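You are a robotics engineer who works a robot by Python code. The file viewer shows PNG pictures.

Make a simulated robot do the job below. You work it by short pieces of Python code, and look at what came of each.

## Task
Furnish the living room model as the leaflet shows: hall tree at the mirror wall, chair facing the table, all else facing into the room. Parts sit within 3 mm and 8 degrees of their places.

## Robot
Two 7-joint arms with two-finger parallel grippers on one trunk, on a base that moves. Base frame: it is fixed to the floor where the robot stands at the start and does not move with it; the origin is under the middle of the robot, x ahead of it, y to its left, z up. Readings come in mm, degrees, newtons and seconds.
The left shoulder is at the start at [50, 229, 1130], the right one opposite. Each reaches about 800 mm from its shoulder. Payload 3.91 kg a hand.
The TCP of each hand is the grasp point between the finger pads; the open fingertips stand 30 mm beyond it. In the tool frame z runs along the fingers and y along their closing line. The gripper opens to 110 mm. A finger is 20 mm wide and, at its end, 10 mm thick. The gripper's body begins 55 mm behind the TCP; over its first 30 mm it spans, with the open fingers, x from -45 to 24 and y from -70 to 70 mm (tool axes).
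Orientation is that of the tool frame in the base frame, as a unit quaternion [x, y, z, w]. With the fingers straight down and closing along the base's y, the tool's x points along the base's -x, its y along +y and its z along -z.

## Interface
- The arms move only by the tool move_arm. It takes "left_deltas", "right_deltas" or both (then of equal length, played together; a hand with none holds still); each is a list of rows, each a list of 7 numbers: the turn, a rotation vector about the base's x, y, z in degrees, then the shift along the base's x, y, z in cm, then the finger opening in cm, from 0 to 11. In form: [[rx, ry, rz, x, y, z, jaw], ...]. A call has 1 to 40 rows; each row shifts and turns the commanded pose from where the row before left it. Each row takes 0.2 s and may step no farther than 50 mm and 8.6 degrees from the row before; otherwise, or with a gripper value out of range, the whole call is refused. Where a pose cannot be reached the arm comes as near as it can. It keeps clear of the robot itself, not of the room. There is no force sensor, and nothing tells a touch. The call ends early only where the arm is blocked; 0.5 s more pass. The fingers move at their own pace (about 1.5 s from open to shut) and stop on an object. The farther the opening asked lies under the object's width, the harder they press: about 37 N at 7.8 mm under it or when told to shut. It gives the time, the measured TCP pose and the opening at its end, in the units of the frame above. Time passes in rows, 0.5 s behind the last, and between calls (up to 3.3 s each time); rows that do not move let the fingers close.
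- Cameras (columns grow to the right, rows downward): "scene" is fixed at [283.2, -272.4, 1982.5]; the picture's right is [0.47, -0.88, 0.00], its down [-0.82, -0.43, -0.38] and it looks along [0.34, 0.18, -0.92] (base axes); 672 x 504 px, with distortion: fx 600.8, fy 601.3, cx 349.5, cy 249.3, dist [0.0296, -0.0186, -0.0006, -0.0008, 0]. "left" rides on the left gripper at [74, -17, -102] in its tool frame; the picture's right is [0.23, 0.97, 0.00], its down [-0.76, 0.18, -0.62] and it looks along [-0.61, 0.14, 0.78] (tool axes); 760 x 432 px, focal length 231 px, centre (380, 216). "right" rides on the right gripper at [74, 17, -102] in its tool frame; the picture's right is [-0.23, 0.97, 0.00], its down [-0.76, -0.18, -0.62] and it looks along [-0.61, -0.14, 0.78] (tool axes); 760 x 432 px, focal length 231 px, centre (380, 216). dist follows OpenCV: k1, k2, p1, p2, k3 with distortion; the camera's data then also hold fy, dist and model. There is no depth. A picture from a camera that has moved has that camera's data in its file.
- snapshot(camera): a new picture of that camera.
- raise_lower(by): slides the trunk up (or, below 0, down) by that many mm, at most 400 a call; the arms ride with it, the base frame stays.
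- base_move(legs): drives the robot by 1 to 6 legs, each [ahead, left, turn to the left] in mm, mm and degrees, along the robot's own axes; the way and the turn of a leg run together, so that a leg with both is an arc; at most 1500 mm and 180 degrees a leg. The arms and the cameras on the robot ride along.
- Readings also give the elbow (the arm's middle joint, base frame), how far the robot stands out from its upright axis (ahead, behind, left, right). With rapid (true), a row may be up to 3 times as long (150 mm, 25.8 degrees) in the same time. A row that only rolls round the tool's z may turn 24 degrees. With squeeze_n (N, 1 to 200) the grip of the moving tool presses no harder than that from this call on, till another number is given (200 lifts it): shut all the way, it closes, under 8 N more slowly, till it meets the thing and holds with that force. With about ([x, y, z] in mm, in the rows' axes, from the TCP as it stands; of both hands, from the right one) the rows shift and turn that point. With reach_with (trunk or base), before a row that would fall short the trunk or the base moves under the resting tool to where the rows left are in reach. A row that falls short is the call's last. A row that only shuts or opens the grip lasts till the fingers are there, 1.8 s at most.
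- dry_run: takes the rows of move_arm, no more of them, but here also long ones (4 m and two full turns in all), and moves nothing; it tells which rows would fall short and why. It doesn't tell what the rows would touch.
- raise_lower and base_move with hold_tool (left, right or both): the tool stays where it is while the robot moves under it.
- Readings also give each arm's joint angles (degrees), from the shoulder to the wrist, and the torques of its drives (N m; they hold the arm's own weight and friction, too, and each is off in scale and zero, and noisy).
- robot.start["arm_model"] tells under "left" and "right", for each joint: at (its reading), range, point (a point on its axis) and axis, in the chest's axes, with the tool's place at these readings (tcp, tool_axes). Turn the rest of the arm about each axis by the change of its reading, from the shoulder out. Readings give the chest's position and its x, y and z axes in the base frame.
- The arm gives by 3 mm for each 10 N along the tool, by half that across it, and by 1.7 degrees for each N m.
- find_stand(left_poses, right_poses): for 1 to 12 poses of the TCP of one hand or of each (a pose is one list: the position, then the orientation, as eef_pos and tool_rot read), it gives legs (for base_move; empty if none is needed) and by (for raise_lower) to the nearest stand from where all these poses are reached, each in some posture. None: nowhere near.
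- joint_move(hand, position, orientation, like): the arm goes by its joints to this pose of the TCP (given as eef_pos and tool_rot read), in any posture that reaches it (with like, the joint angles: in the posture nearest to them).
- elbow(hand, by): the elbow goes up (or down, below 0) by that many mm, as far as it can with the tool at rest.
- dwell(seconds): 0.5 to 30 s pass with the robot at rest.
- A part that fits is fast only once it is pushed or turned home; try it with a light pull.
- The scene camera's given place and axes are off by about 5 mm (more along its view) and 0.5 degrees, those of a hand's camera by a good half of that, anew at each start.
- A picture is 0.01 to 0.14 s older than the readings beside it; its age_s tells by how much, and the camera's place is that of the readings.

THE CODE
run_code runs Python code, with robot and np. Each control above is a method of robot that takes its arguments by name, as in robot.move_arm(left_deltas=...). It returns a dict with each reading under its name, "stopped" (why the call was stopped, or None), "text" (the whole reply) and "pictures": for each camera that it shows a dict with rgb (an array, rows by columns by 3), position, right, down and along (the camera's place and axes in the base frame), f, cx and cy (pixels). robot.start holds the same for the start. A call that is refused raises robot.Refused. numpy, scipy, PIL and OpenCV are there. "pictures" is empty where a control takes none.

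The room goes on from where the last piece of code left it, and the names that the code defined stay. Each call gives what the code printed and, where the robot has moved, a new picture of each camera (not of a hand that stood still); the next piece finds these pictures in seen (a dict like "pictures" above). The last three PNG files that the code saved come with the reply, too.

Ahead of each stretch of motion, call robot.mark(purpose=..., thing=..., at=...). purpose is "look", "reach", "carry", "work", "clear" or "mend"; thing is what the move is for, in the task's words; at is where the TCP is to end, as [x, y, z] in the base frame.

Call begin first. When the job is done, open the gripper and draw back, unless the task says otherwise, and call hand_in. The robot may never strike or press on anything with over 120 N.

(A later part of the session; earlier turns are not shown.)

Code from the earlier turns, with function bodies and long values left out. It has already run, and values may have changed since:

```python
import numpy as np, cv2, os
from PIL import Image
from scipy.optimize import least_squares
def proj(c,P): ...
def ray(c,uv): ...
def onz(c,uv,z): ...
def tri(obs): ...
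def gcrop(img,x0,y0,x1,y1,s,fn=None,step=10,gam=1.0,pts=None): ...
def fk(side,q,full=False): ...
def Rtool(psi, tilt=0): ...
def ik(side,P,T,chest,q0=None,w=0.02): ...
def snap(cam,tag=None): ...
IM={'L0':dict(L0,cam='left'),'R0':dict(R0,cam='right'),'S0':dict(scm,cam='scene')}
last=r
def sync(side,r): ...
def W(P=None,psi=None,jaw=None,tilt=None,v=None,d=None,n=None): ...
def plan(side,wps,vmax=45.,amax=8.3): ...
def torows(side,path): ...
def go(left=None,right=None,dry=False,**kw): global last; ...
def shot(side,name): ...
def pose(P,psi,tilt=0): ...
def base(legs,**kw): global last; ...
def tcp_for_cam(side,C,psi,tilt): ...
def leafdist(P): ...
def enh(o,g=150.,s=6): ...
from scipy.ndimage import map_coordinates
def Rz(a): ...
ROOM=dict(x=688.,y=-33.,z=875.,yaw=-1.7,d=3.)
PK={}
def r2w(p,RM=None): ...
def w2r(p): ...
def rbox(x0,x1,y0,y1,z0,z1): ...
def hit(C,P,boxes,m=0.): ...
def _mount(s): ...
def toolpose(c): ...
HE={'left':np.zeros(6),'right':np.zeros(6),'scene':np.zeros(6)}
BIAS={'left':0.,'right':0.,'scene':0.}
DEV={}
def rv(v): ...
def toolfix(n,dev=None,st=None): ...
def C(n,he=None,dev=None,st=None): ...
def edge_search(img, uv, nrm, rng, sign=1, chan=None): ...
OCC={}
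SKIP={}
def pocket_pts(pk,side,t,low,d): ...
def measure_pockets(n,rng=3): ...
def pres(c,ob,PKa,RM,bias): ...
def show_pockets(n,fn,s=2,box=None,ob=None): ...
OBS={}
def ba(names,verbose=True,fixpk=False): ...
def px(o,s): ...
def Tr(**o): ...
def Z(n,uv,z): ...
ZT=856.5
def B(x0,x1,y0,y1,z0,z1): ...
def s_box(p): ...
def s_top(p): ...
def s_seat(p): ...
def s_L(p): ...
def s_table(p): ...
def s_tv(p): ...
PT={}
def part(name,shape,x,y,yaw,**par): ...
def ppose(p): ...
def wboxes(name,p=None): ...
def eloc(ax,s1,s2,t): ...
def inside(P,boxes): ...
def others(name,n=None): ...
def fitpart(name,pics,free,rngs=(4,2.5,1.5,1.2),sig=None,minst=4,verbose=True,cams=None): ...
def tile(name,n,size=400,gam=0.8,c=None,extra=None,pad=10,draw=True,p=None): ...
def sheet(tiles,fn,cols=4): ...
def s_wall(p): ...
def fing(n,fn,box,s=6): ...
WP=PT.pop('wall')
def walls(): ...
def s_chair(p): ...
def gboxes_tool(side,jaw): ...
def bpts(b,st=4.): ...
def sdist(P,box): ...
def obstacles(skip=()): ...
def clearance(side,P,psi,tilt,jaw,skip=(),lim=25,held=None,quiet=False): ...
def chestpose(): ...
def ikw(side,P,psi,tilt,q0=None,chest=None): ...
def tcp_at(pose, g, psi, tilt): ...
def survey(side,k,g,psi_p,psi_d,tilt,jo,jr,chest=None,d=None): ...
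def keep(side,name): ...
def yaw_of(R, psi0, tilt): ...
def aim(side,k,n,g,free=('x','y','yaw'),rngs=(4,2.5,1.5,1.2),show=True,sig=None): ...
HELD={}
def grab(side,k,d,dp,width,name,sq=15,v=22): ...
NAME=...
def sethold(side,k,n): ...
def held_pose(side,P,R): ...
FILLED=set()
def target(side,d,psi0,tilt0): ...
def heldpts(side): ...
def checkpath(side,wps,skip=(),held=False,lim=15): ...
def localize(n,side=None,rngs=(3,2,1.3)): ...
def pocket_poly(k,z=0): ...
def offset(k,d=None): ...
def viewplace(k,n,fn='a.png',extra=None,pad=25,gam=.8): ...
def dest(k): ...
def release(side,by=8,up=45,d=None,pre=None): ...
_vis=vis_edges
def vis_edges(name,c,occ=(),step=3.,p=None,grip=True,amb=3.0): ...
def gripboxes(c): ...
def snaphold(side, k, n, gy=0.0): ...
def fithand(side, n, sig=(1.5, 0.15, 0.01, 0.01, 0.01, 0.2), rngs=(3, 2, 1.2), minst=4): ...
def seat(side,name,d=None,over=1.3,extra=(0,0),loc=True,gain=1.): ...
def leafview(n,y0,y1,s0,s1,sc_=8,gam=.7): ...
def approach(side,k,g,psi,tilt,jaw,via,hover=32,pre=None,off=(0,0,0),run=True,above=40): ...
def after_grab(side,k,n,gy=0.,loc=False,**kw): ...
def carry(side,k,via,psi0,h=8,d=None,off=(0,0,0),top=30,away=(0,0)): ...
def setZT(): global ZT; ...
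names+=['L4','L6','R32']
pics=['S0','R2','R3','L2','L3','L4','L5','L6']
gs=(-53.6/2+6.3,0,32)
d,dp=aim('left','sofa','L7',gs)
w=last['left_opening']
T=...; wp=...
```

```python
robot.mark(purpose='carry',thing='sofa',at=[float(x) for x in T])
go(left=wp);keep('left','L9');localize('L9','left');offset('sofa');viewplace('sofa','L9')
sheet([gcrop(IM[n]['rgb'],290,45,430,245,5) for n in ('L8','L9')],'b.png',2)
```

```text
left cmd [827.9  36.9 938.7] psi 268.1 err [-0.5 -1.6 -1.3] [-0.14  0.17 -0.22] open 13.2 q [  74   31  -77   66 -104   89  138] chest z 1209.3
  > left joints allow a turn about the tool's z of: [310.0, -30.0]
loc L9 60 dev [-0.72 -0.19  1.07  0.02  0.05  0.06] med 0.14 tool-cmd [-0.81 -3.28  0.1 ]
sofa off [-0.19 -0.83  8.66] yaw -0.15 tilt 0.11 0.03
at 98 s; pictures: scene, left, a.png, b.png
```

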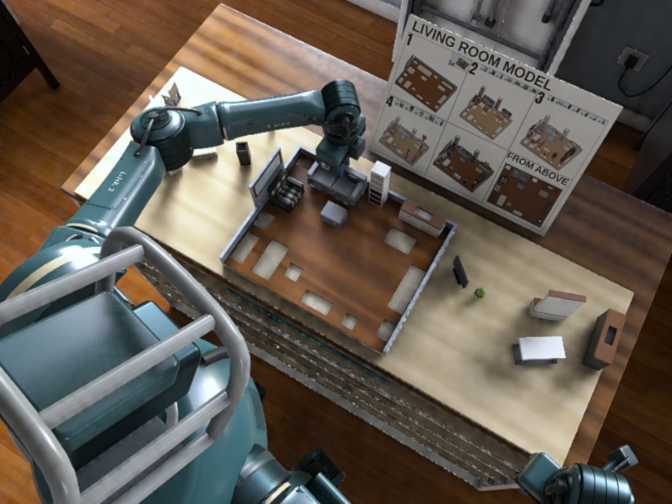

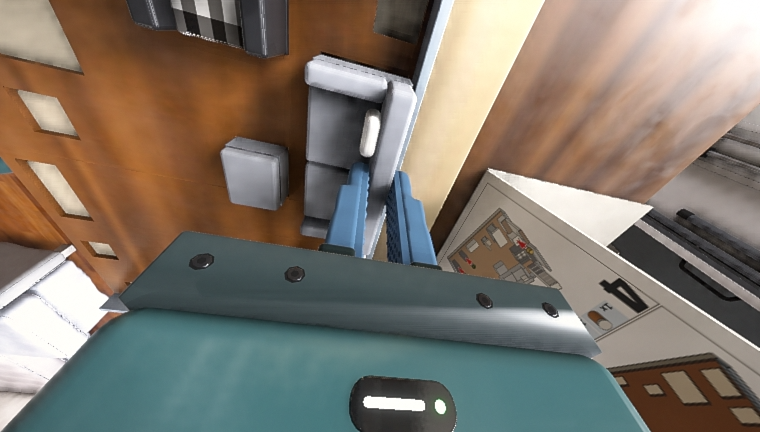

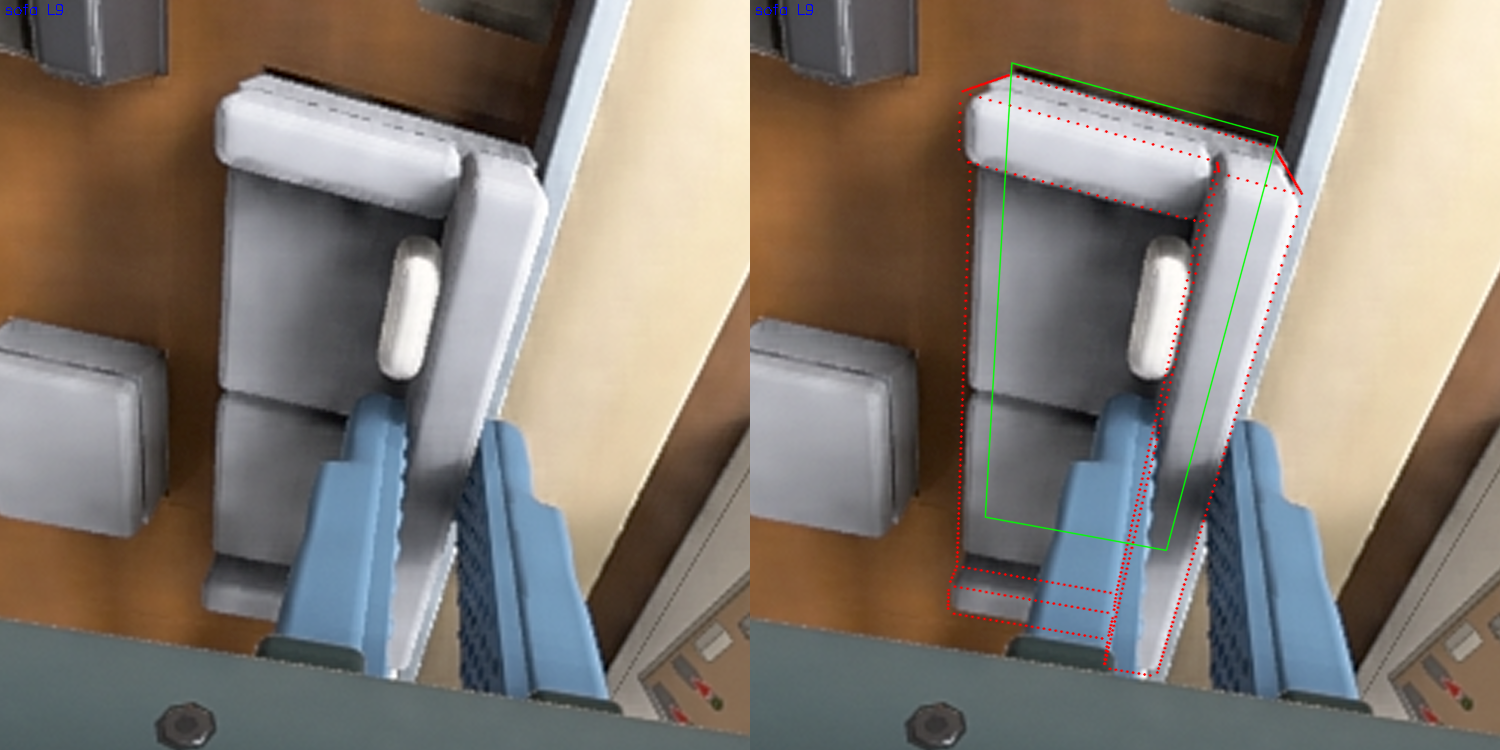

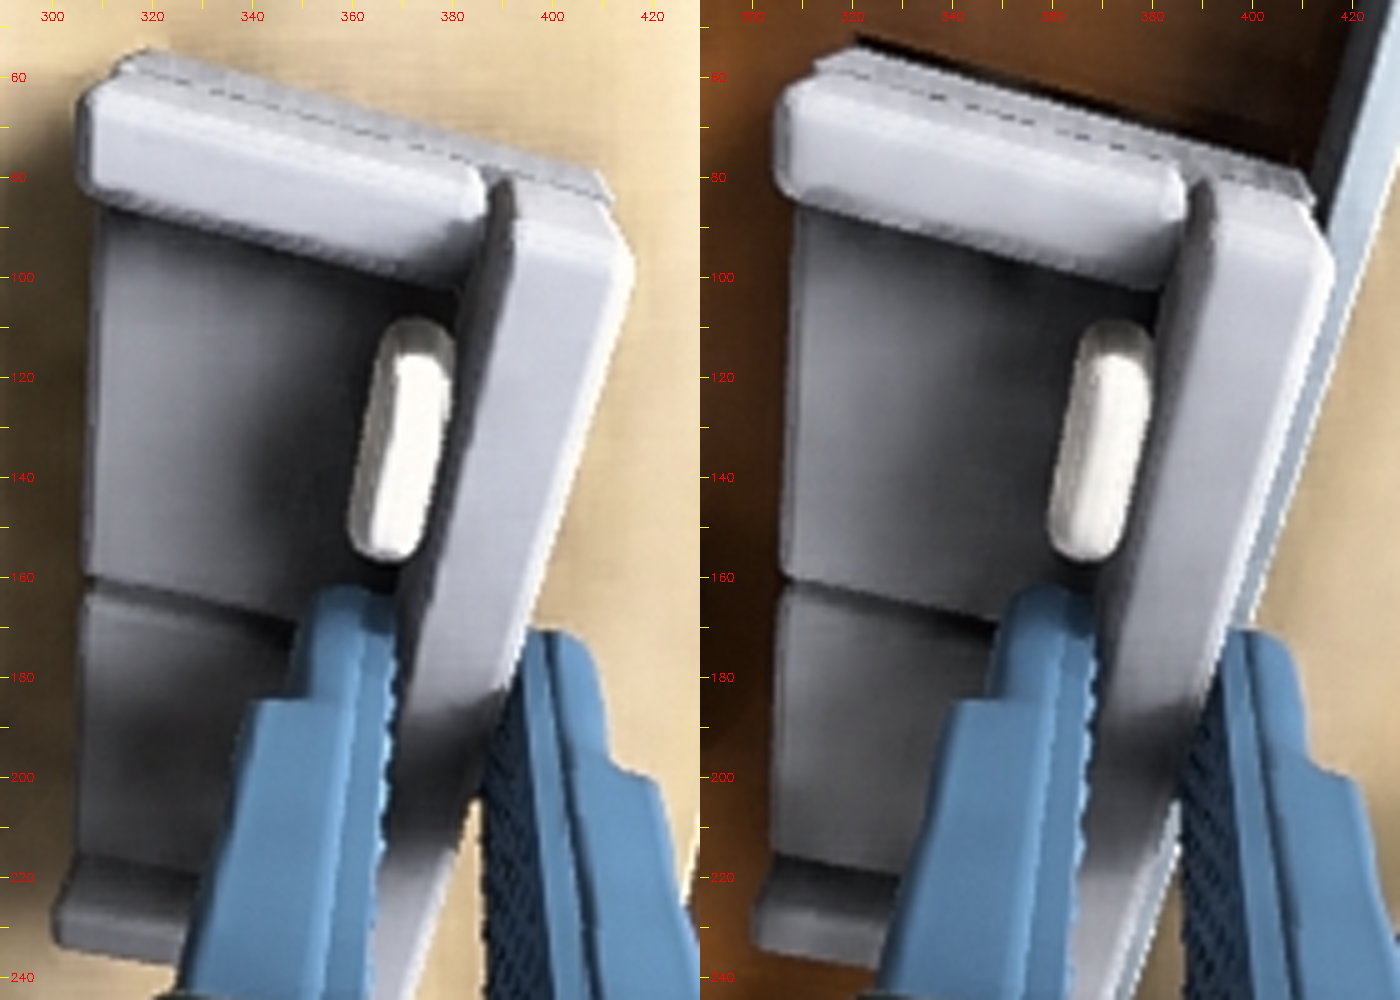

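```python
def rim_check(n,k,side_,d=None,rng=2.5,poly=None,ts=None):
    c=C(n);pk=PK[k];t=np.linspace(-.8,.8,15) if ts is None else ts;p=pocket_pts(pk,side_,t,0,0);Pw=r2w(p);uv=proj(c,Pw)
    u2=proj(c,r2w(p+np.array([side_[0],side_[1],0])*1.));tn=np.gradient(uv,axis=0);tn/=np.linalg.norm(tn,axis=1)[:,None];nr=np.stack([-tn[:,1],tn[:,0]],1)
    sc_=((u2-uv)*nr).sum(1);nr*=np.sign(sc_)[:,None];sc_=np.abs(sc_)
    tt=np.arange(-5,5.1,.5);q=uv[:,None]+nr[:,None]*tt[None,:,None]
    pr=np.array([map_coordinates(c['rgb'][...,ch].astype(float),[q[...,1],q[...,0]],order=1).mean(0) for ch in (0,2)])
    print('mm out ',(tt/sc_.mean()).round(1));print(pr.round().astype(int))
rim_check('L9','sofa',(0,1))
show_pockets('L9','a.png',3,(0,0,480,280),OBS['L9'])
```

```text
mm out  [-2.6 -2.3 -2.1 -1.8 -1.5 -1.3 -1.  -0.8 -0.5 -0.3  0.   0.3  0.5  0.8  1.   1.3  1.5  1.8  2.1  2.3  2.6]
[[170 165 134  87  49  28  24  29  38  51  61  66  67  67  67  68  70  72  74  75  76]
 [176 170 137  88  47  21  12  11  15  22  28  29  27  26  25  25  26  28  29  30  30]]
at 98 s; pictures: a.png
```

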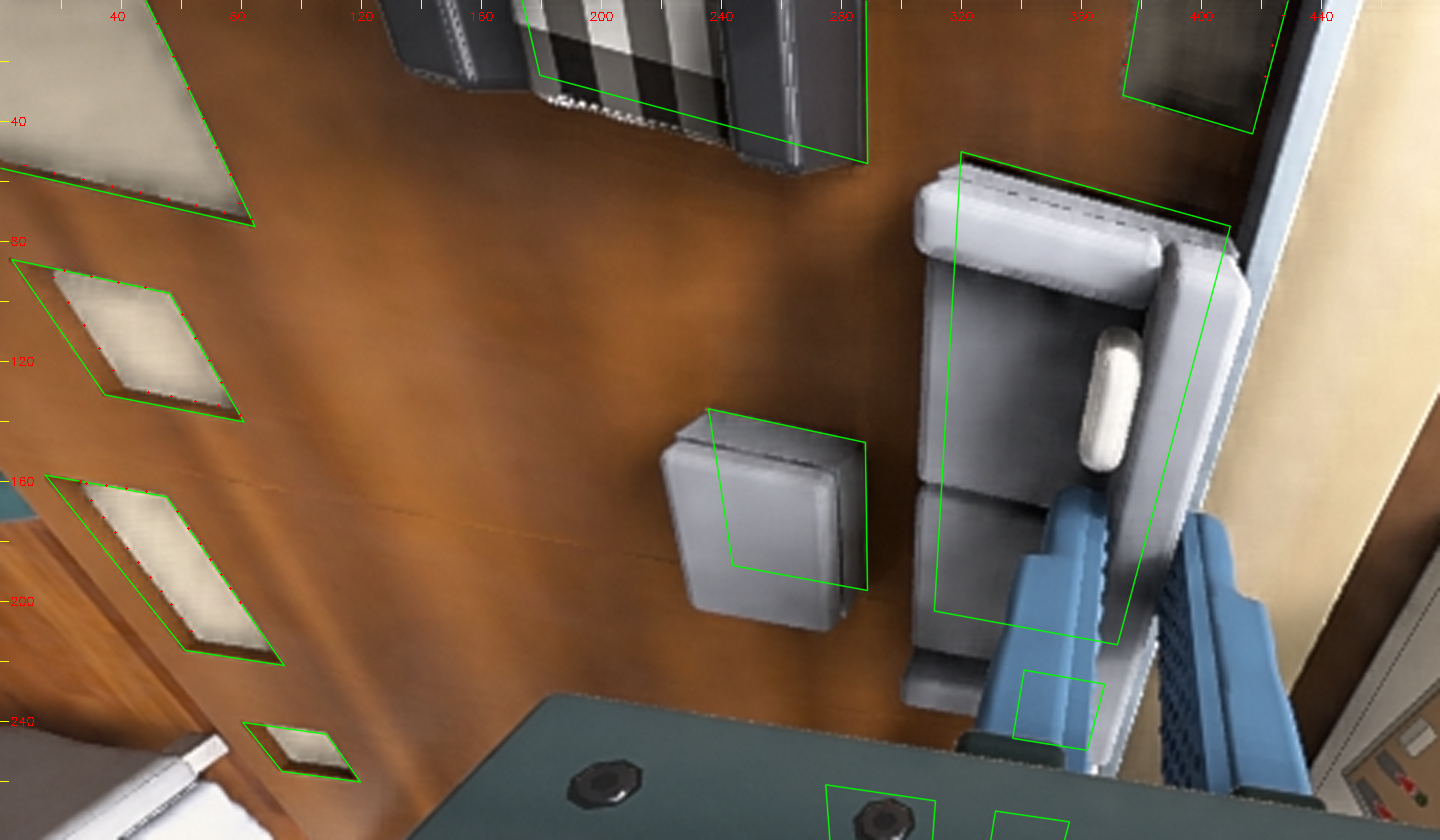

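```python
seat('left','L10',extra=(0,-.3));viewplace('sofa','L10')
sheet([gcrop(IM[n]['rgb'],290,45,430,245,5) for n in ('L9','L10')],'b.png',2)
```

```text
left cmd [828.1  37.5 928.8] psi 268.3 err [-0.3 -2.4  1.2] [-0.06 -0.08  0.28] open 13.2 q [  74   30  -77   66 -105   88  138] chest z 1209.3
  > left joints allow a turn about the tool's z of: [310.0, -30.0]
loc L10 57 dev [-0.92  1.17  0.41 -0.05  0.09 -0.01] med 0.14 tool-cmd [-1.47 -2.95  1.34]
sofa off [-0.6  -0.06 -0.08] yaw 0.36 tilt 0.08 0.09
at 99 s; pictures: scene, left, a.png, b.png
```

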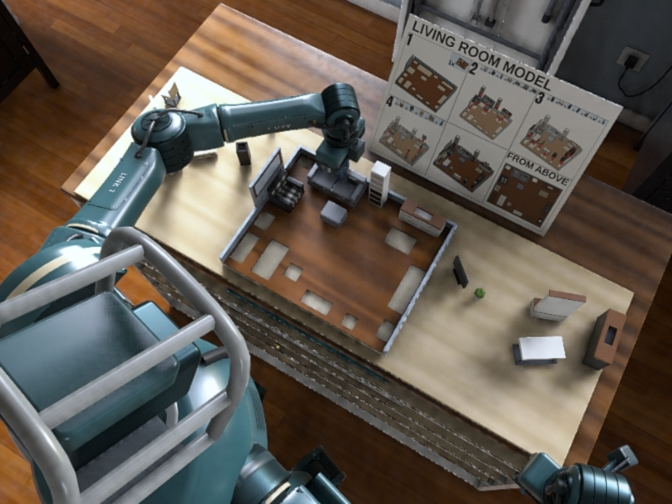

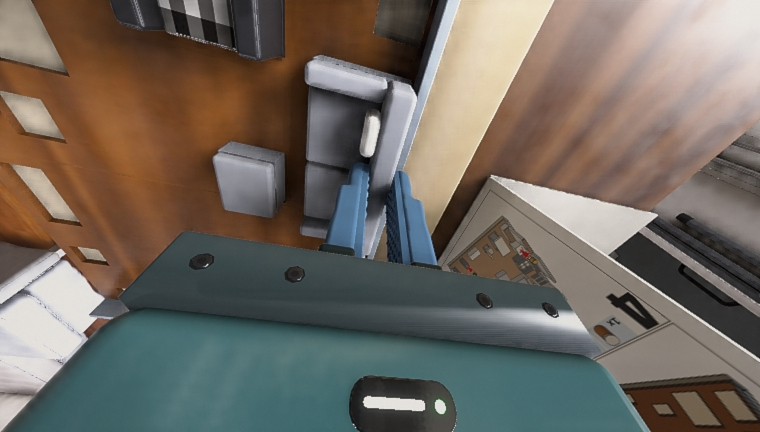

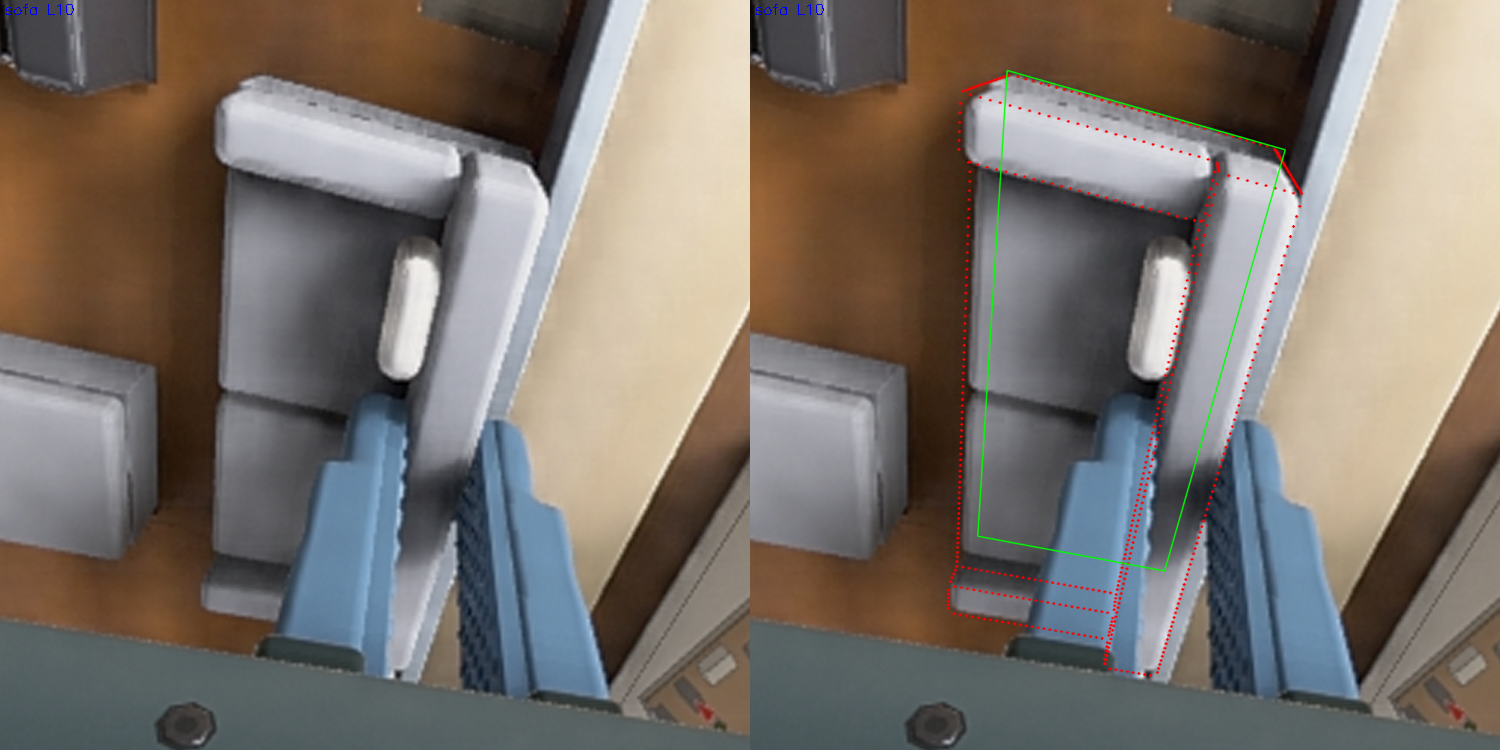

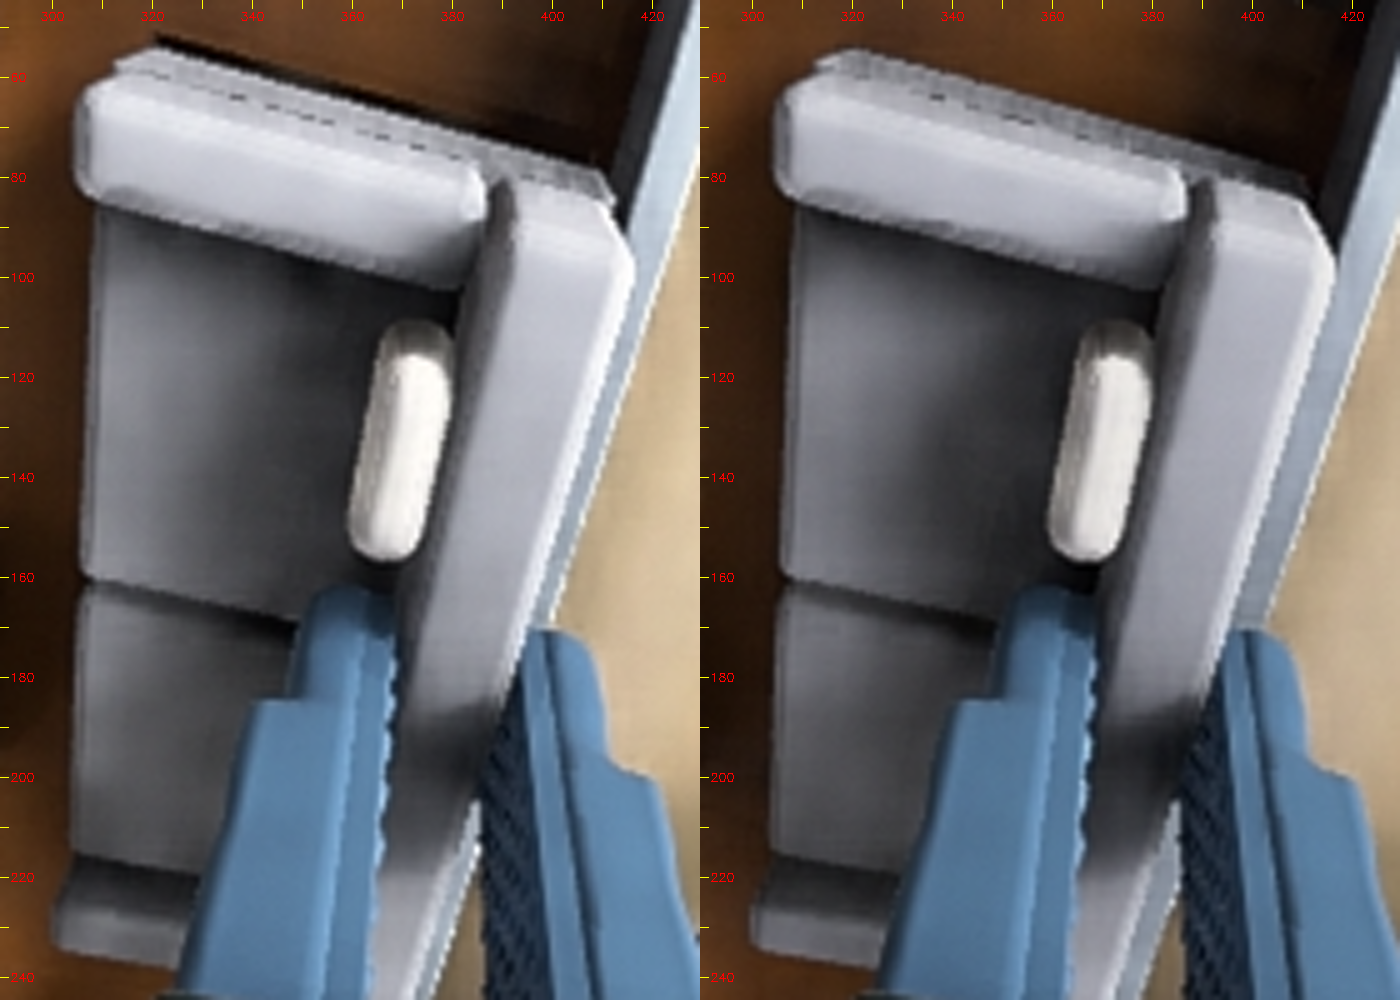

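```python
PT['sofa']['p'].update(dest('sofa'))
go(left=release('left',by=10,up=45),squeeze_n=15);keep('left','L11');localize('L11');viewplace('sofa','L11','b.png')
_walls=walls
def fitwall(pics,free,rngs=(2,1.5,1.2)):
    global walls
    WP['p'].update(x=ROOM['x'],y=ROOM['y'],z=ROOM['z'],yaw=ROOM['yaw'])
    PT['wall']=WP;walls=lambda:[]
    try:
        fitpart('wall',pics,free,rngs=rngs,sig=dict(t=1))
    finally:
        PT.pop('wall');walls=_walls
WP['p'].update(x0=-149,x1=146.5,y0=-185.5,y1=181.5,t=5,h=21,m0=-25,m1=81,H=105.5)
for n in ('R17','R20','R22','R25','R27','R30','R32','L4','L6','L9','L11'):
    IM[n]['state']={k:(dict(s,z=s['z']) ) for k,s in IM[n]['state'].items()}
fitwall(['R17','R18','R20','R22','R25','R27','R30','R32','L4','L6','L9','L11'],['x0','x1','y0','y1','t','h','m0','m1','H'])
def show_wall(n,box,s,fn=None):
    PT['wall']=WP;c=C(n);e=_vis('wall',c,[b for k in PT if k!='wall' for b in wboxes(k,dict(PT[k]['p'],**IM[n].get('state',{}).get(k,{})))],3.,None,True);PT.pop('wall')
    return gcrop(c['rgb'],*box,s,fn,gam=.8,pts=e[:,4:6])
Image.fromarray(np.vstack([show_wall('R32',(180,0,580,200),4),show_wall('R17',(360,0,760,200),4)])).save('a.png')
```

```text
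left cmd [828.1  37.5 973.8] psi 268.3 err [ 2.2 -5.   1.2] [-0.22 -0.08  0.44] open 23.3 q [  78   31  -76   67 -103   93  139] chest z 1209.3
  > left joints allow a turn about the tool's z of: [310.0, -30.0]
loc L11 74 dev [-1.39  1.2   0.11  0.01  0.04 -0.08] med 0.13 tool-cmd [ 0.9  -3.92  1.75]
wall x0=-149.2(0.12) x1=148.1(0.04) y0=-187.6(0.03) y1=184.0(0.04) t=6.0(0.04) h=21.1(0.03) m0=-22.0(0.14) m1=80.4(0.09) H=106.2(0.06) n 3245 med 0.18
at 101 s; pictures: scene, left, b.png, a.png
```

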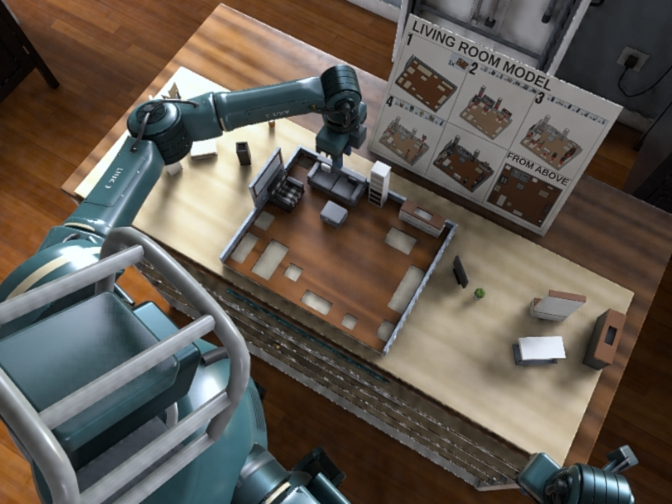

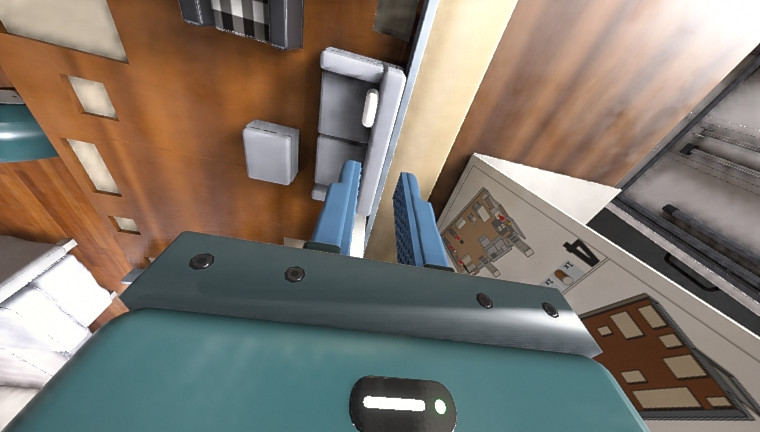

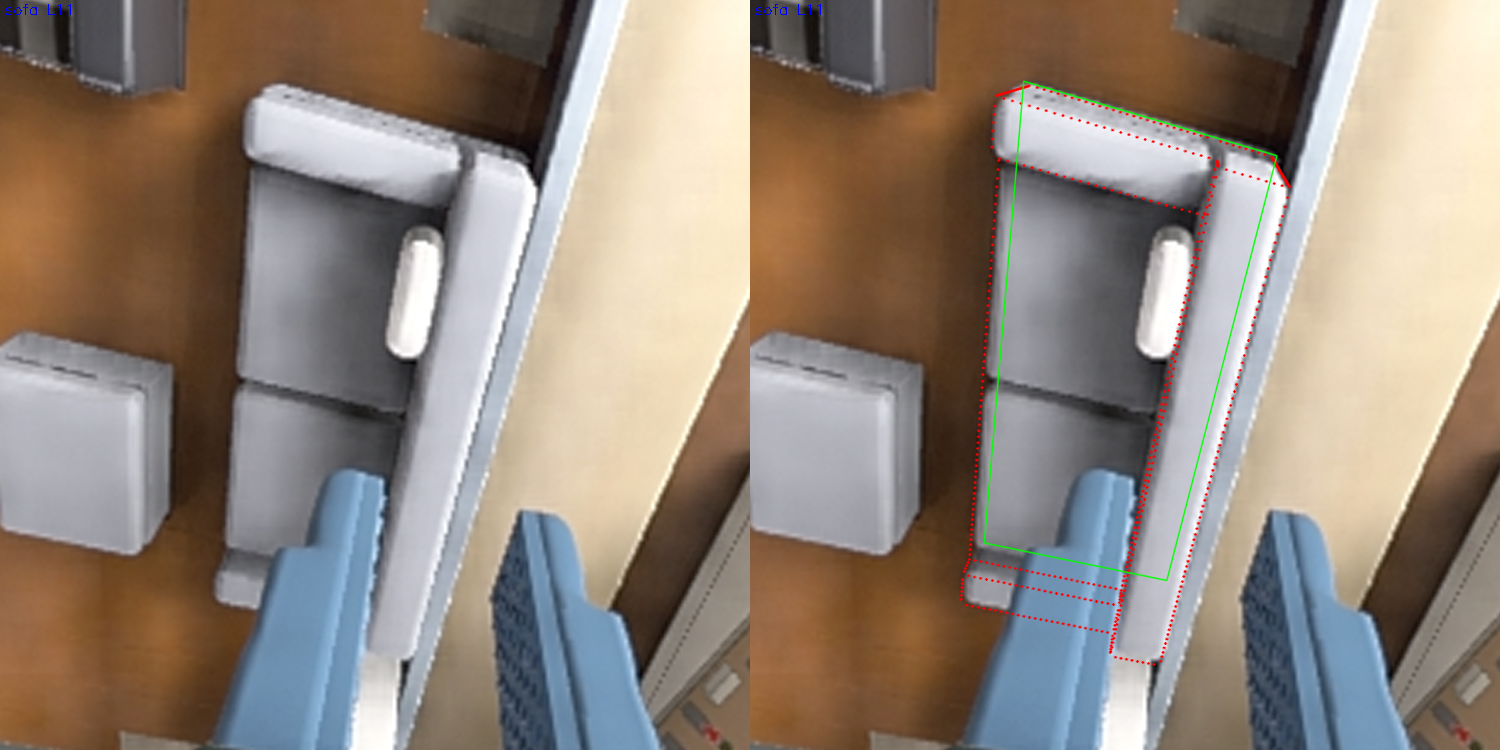

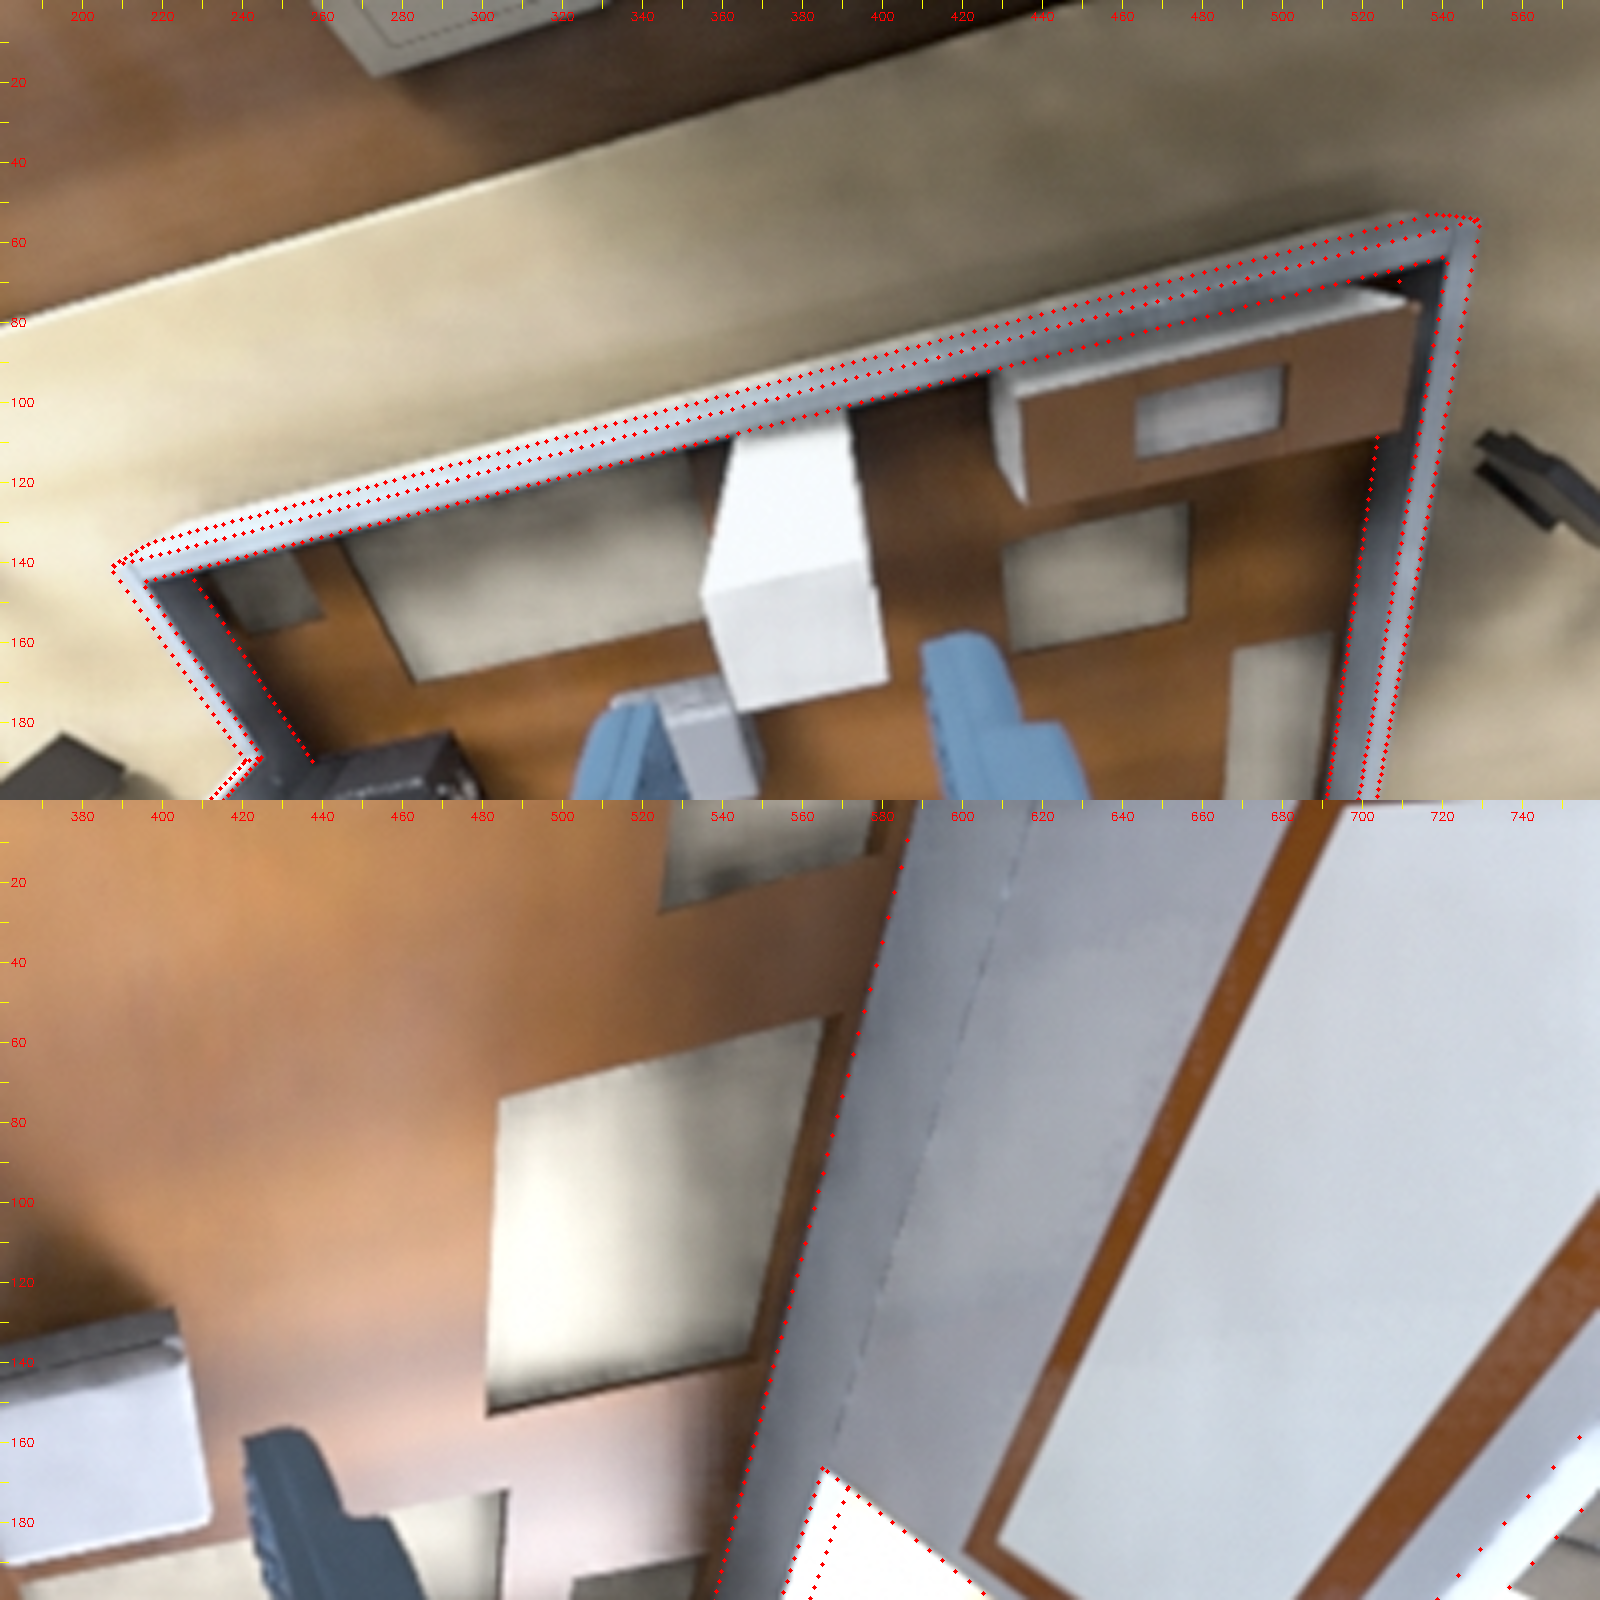

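```python
def measure_walls(n,rng,occ):
    c=C(n);PT['wall']=WP
    try:
        e=vis_edges('wall',c,occ+[rbox(-149,148,-187.6,184,-18,-0.8)],step=5.,amb=rng+1.3);bx=wboxes('wall')
    finally: PT.pop('wall')
    if not len(e): return np.zeros((0,8))
    off,st=edge_search(c['rgb'].astype(np.float32),e[:,4:6],e[:,6:8],rng);ok=st>6;e=e[ok];i=e[:,0].astype(int)
    ce=np.array([b[0] for b in bx]);hf=np.array([b[2] for b in bx])
    return np.c_[ce[i]+(e[:,1:4]*hf[i])@bx[0][1].T,e[:,4:6]+e[:,6:8]*off[ok,None],e[:,6:8],np.minimum(1,st[ok]/20)]
def localize(n,side=None,rngs=(3,2,1.3),usep=True,usew=True,fresh=True):
    if fresh: SKIP[n]=set(FILLED)
    DEV.setdefault(n,np.zeros(6));sig=np.array([.7,.7,.7,.08,.08,.08]);s=IM[n]['cam'];PKa=np.array(list(PK.values()))
    for rng in rngs:
        c=C(n)
        if side in HELD: PT[HELD[side]['k']]['p'].update(held_pose(side,c['P'],c['R']))
        OCC[n]=[b for k in PT for b in wboxes(k,None if fresh else dict(PT[k]['p'],**IM[n]['state'].get(k,{})))]
        ob=measure_pockets(n,rng) if usep else np.zeros((0,9));wo=measure_walls(n,rng,OCC[n]) if usew else np.zeros((0,8))
        if len(ob)+len(wo)<3: break
        def res(v):
            cc=C(n,dev=v)
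            return np.r_[pres(cc,ob,PKa,ROOM,BIAS[s]) if len(ob) else [],((proj(cc,wo[:,:3])-wo[:,3:5])*wo[:,5:7]).sum(1)*wo[:,7]*.6 if len(wo) else []]
        def f(v):
            r=res(v)/.6;s_=.7 if rng<2.5 else 2.5
            return np.r_[np.sign(r)*np.sqrt(np.log1p((r/s_)**2))*s_,v/sig]
        r=least_squares(f,DEV[n]);DEV[n]=r.x
    if usep: OBS[n]=ob
    OCC[n]=[];c=C(n)
    if side in HELD: PT[HELD[side]['k']]['p'].update(held_pose(side,c['P'],c['R']))
    if fresh: IM[n]['state']={k:{a:PT[k]['p'][a] for a in('x','y','z','yaw','rx','ry')} for k in PT}
    ok=len(ob)+len(wo)>=3
    print('loc',n,len(ob),len(wo),'dev',DEV[n].round(2),'med %.2f'%(np.median(np.abs(res(DEV[n]))) if ok else -1),'tool-cmd',(c['P']-IM[n]['cmdP']).round(2))
for n in ('R30','L9','R20','R25'):
    d0=DEV[n].copy();localize(n,usep=False,fresh=False);localize(n,usew=False,fresh=False);localize(n,fresh=False)
g=(0,0,75)
wp,T=approach('left','bookL',g,64.6,0,46,[W((830,70,1040),psi=250),W((790,200,1060),psi=190),W((700,350,1060),psi=80,jaw=46)],hover=62,off=(-.5,-3,0),above=25)
```

```text
loc R30 0 330 dev [-0.38 -0.51 -0.01  0.03  0.01  0.04] med 0.18 tool-cmd [-0.95  2.92  2.95]
loc R30 80 0 dev [-0.22 -0.37  0.   -0.03  0.01  0.02] med 0.08 tool-cmd [-0.78  3.06  2.96]
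loc R30 84 329 dev [-0.35 -0.47 -0.05  0.   -0.01  0.04] med 0.15 tool-cmd [-0.92  2.96  2.91]
loc L9 0 37 dev [-0.17  0.01  0.08 -0.01  0.    0.04] med 0.12 tool-cmd [-0.25 -3.09 -0.9 ]
loc L9 58 0 dev [-0.87 -0.24  0.95  0.01  0.05  0.05] med 0.15 tool-cmd [-0.95 -3.33 -0.02]
loc L9 60 37 dev [-0.4  -0.06  1.36  0.03  0.05  0.06] med 0.13 tool-cmd [-0.48 -3.15  0.38]
loc R20 0 80 dev [-0.03 -0.81 -0.15 -0.01  0.   -0.04] med 0.09 tool-cmd [-0.19  0.96  1.7 ]
loc R20 85 0 dev [ 0.23 -0.65 -0.31 -0.02  0.   -0.03] med 0.10 tool-cmd [0.08 1.12 1.54]
loc R20 85 79 dev [ 0.15 -0.83 -0.37  0.02  0.   -0.08] med 0.09 tool-cmd [0.   0.94 1.48]
loc R25 0 87 dev [ 0.14  0.51  0.99  0.01 -0.02  0.01] med 0.06 tool-cmd [0.16 2.72 1.06]
loc R25 138 0 dev [-0.12  0.49  1.04 -0.02 -0.03 -0.06] med 0.09 tool-cmd [-0.1   2.7   1.11]
loc R25 139 87 dev [-0.14  0.5   1.05 -0.02 -0.05 -0.06] med 0.09 tool-cmd [-0.12  2.71  1.11]
grasp at [687.4 368.2 959.8]
   clear []
path 29 rows [('bookL', (10.2, 'tip-', 29))]
29 rows every row is in reach
at 101 s; pictures: scene
```

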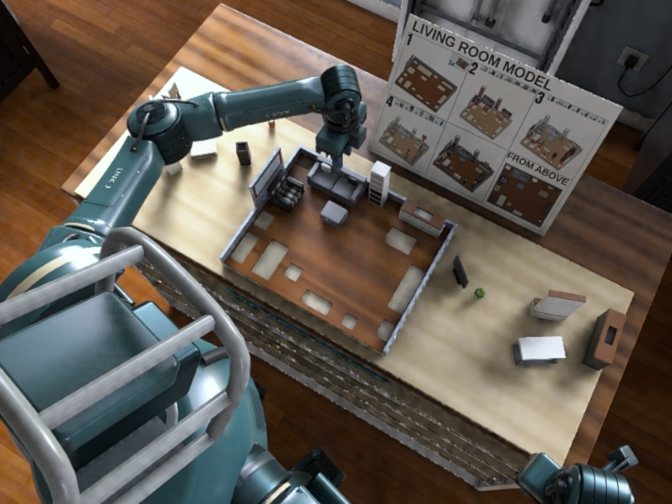

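```python
wp,T=approach('left','bookL',g,154.6,0,40,[W((825,75,1040),psi=255),W((770,220,1060),psi=205,jaw=40),W((700,350,1060),psi=162)],hover=62,off=(-.5,-3,0),above=25)
robot.mark(purpose='reach',thing='bookcase',at=[float(x) for x in T])
go(left=wp);keep('left','L12');localize('L12')
d,dp=aim('left','bookL','L12',g)
```

```text
grasp at [687.4 368.2 959.8]
   clear []
path 18 rows [('bookL', (8.7, 'tip+', 18))]
18 rows every row is in reach
left cmd [ 687.4  368.2 1021.8] psi 154.6 err [ 0.1 -1.2  0.8] [-0.2   0.16 -0.01] open 40.6 q [ 72  93 -72 104 -89  90   2] chest z 1209.3
  > left joints allow a turn about the tool's z of: [170.0, -170.0]
loc L12 90 79 dev [ 0.02 -0.52  0.35 -0.    0.05 -0.02] med 0.13 tool-cmd [ 1.03 -2.71  1.43]
bookL x=687.7(0.20) y=365.5(0.12) yaw=64.5(0.77) n 80 med 0.15
tool [ 688.5  365.5 1023.2] 154.58 -> shift [ -0.8  -0.  -63.4] dpsi -0.09  tool-cmd [ 1.  -2.7  1.4]
at 105 s; pictures: scene, left, a.png
```

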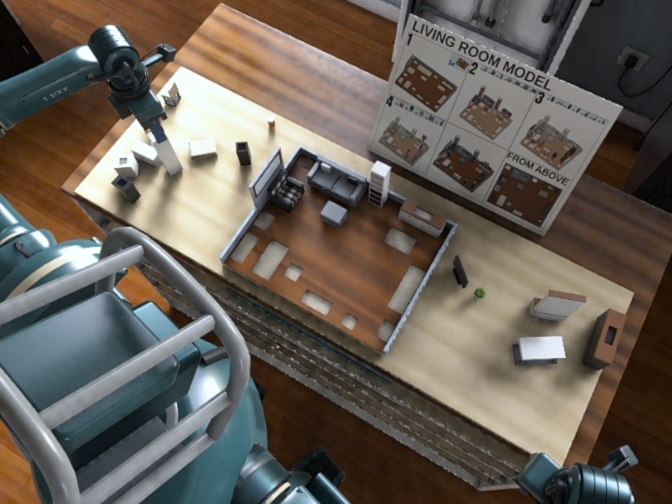

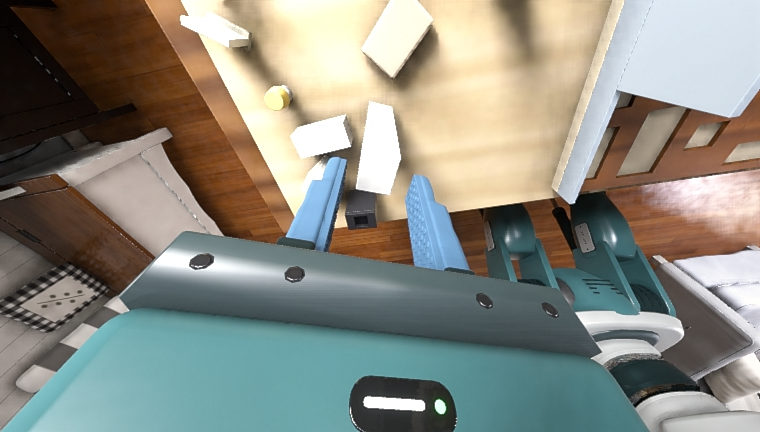

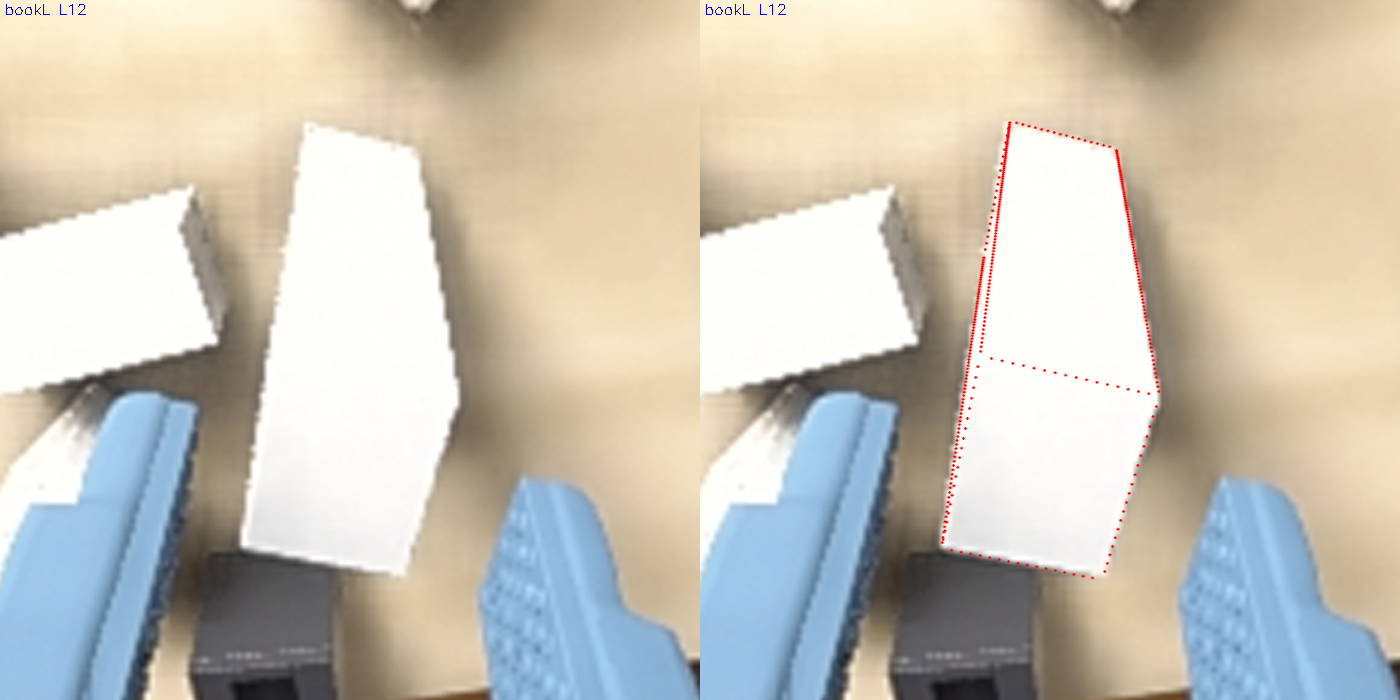

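```python
grab('left','bookL',d,dp,24,'L13');after_grab('left','bookL','L13',gy=(0,0,90),loc=True,sig=(1.5,.15,.01,.15,.15,.2))
wp,T=carry('left','bookL',[W(d=(0,0,15)),W((705,355,1040),v=35,psi=165),W((820,260,1045),psi=235),W((828,135,1040),psi='end',v=35)],268,off=(-.5,-3,.5),top=35,away=(-3,-3))
```

```text
left cmd [686.6 368.2 958.4] psi 154.5 err [-0.8 -2.9 -1.9] [-0.05 -0.22  0.2 ] open 24.8 q [ 66  92 -77 104 -92  78   3] chest z 1209.3
  > left joints allow a turn about the tool's z of: [170.0, -170.0]
loc L13 38 63 dev [ 0.37  0.25  0.51 -0.06  0.07  0.02] med 0.19 tool-cmd [-0.64 -3.3  -0.2 ]
in hand [  0.91   0.02 103.38] part axes in tool [-127.2  127.2   -0.2]
hand fit [-0.34  0.21  0.   -0.03 -0.01 -0.07] n 100 med 0.26
in hand [  0.55   0.28 103.38] part axes in tool [-127.3  127.1   -0.3]
target [824.5 123.3 971.6] 268.2 -0.2
path 22 rows [('wall0', (1.1, 'held', 21)), ('wall2', (3.2, 'held', 21)), ('floor', (3.5, 'held', 22)), ('mat', (7.6, 'held', 1)), ('bench', (13.2, 'held', 1))]
22 rows every row is in reach
at 107 s; pictures: scene, left, a.png
```

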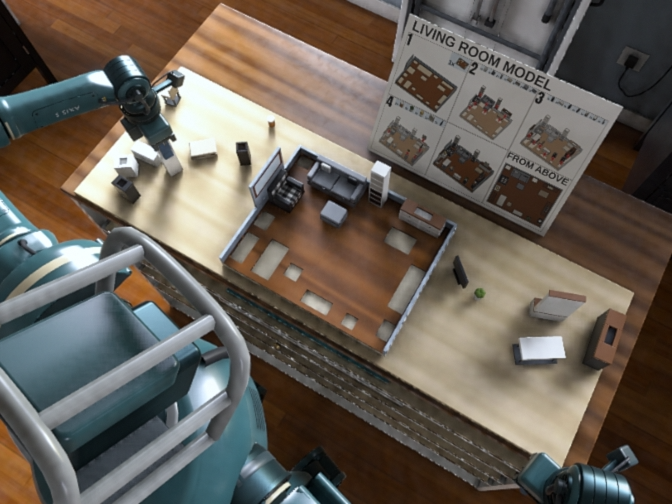

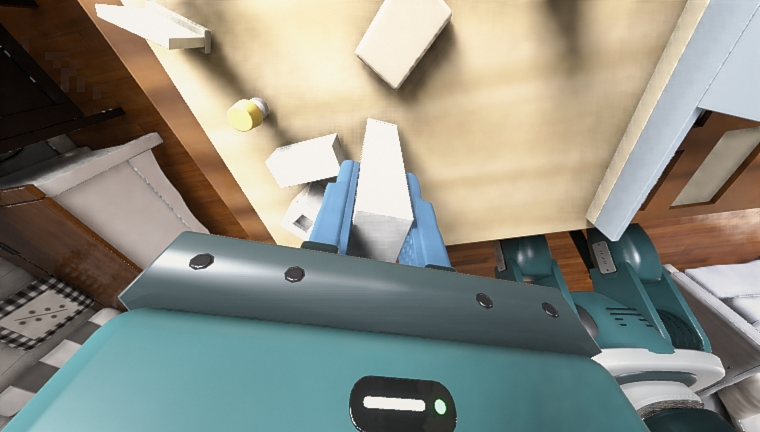

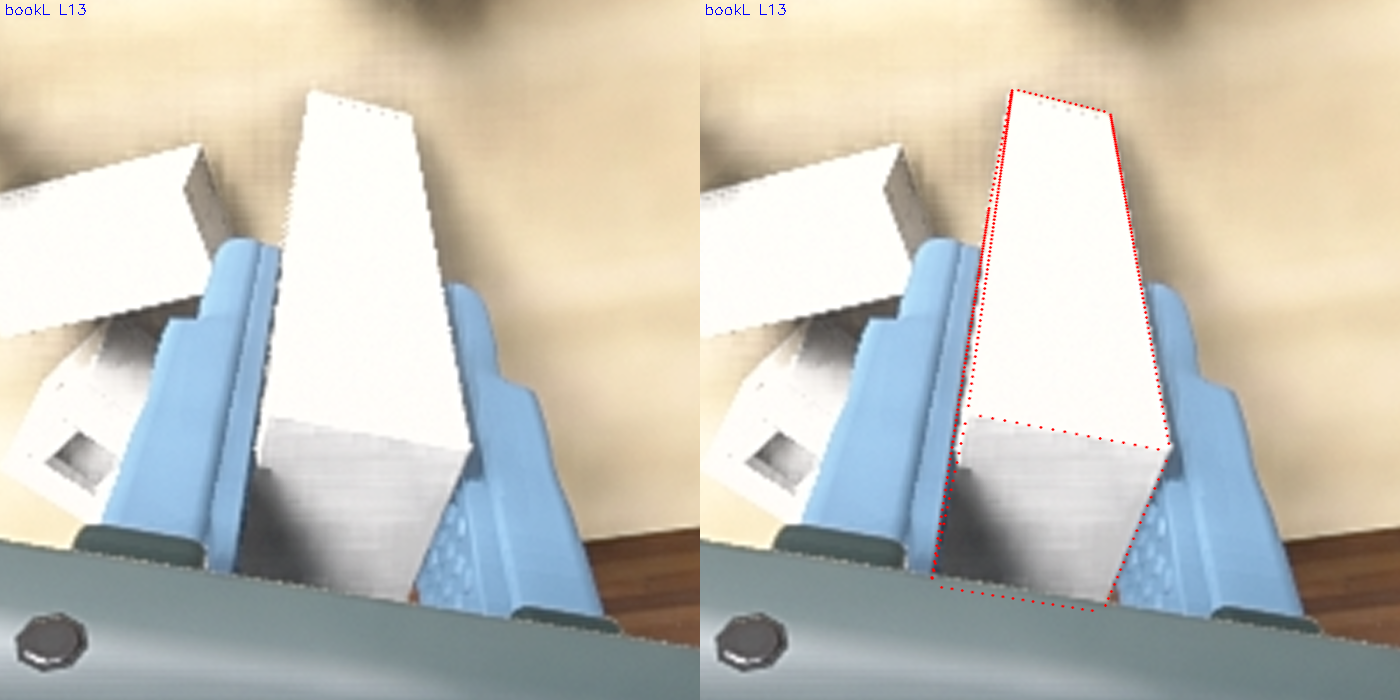

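```python
robot.mark(purpose='carry',thing='bookcase',at=[float(x) for x in T])
go(left=wp);keep('left','L14');localize('L14','left');offset('bookL');viewplace('bookL','L14',gam=1.1)
```

```text
left cmd [824.5 123.3 979.6] psi 268.2 err [-0.7 -1.9 -0.9] [-0.2  -0.16  0.05] open 24.8 q [  77   44  -76   76 -100   92  134] chest z 1209.2
  > left joints allow a turn about the tool's z of: [300.0, -40.0]
loc L14 52 210 dev [-0.71  0.26  0.78 -0.1  -0.    0.03] med 0.26 tool-cmd [-0.77 -3.23  0.4 ]
bookL off [-0.09 -0.76  7.89] yaw 0.07 tilt 0.29 0.15
at 112 s; pictures: scene, left, a.png
```

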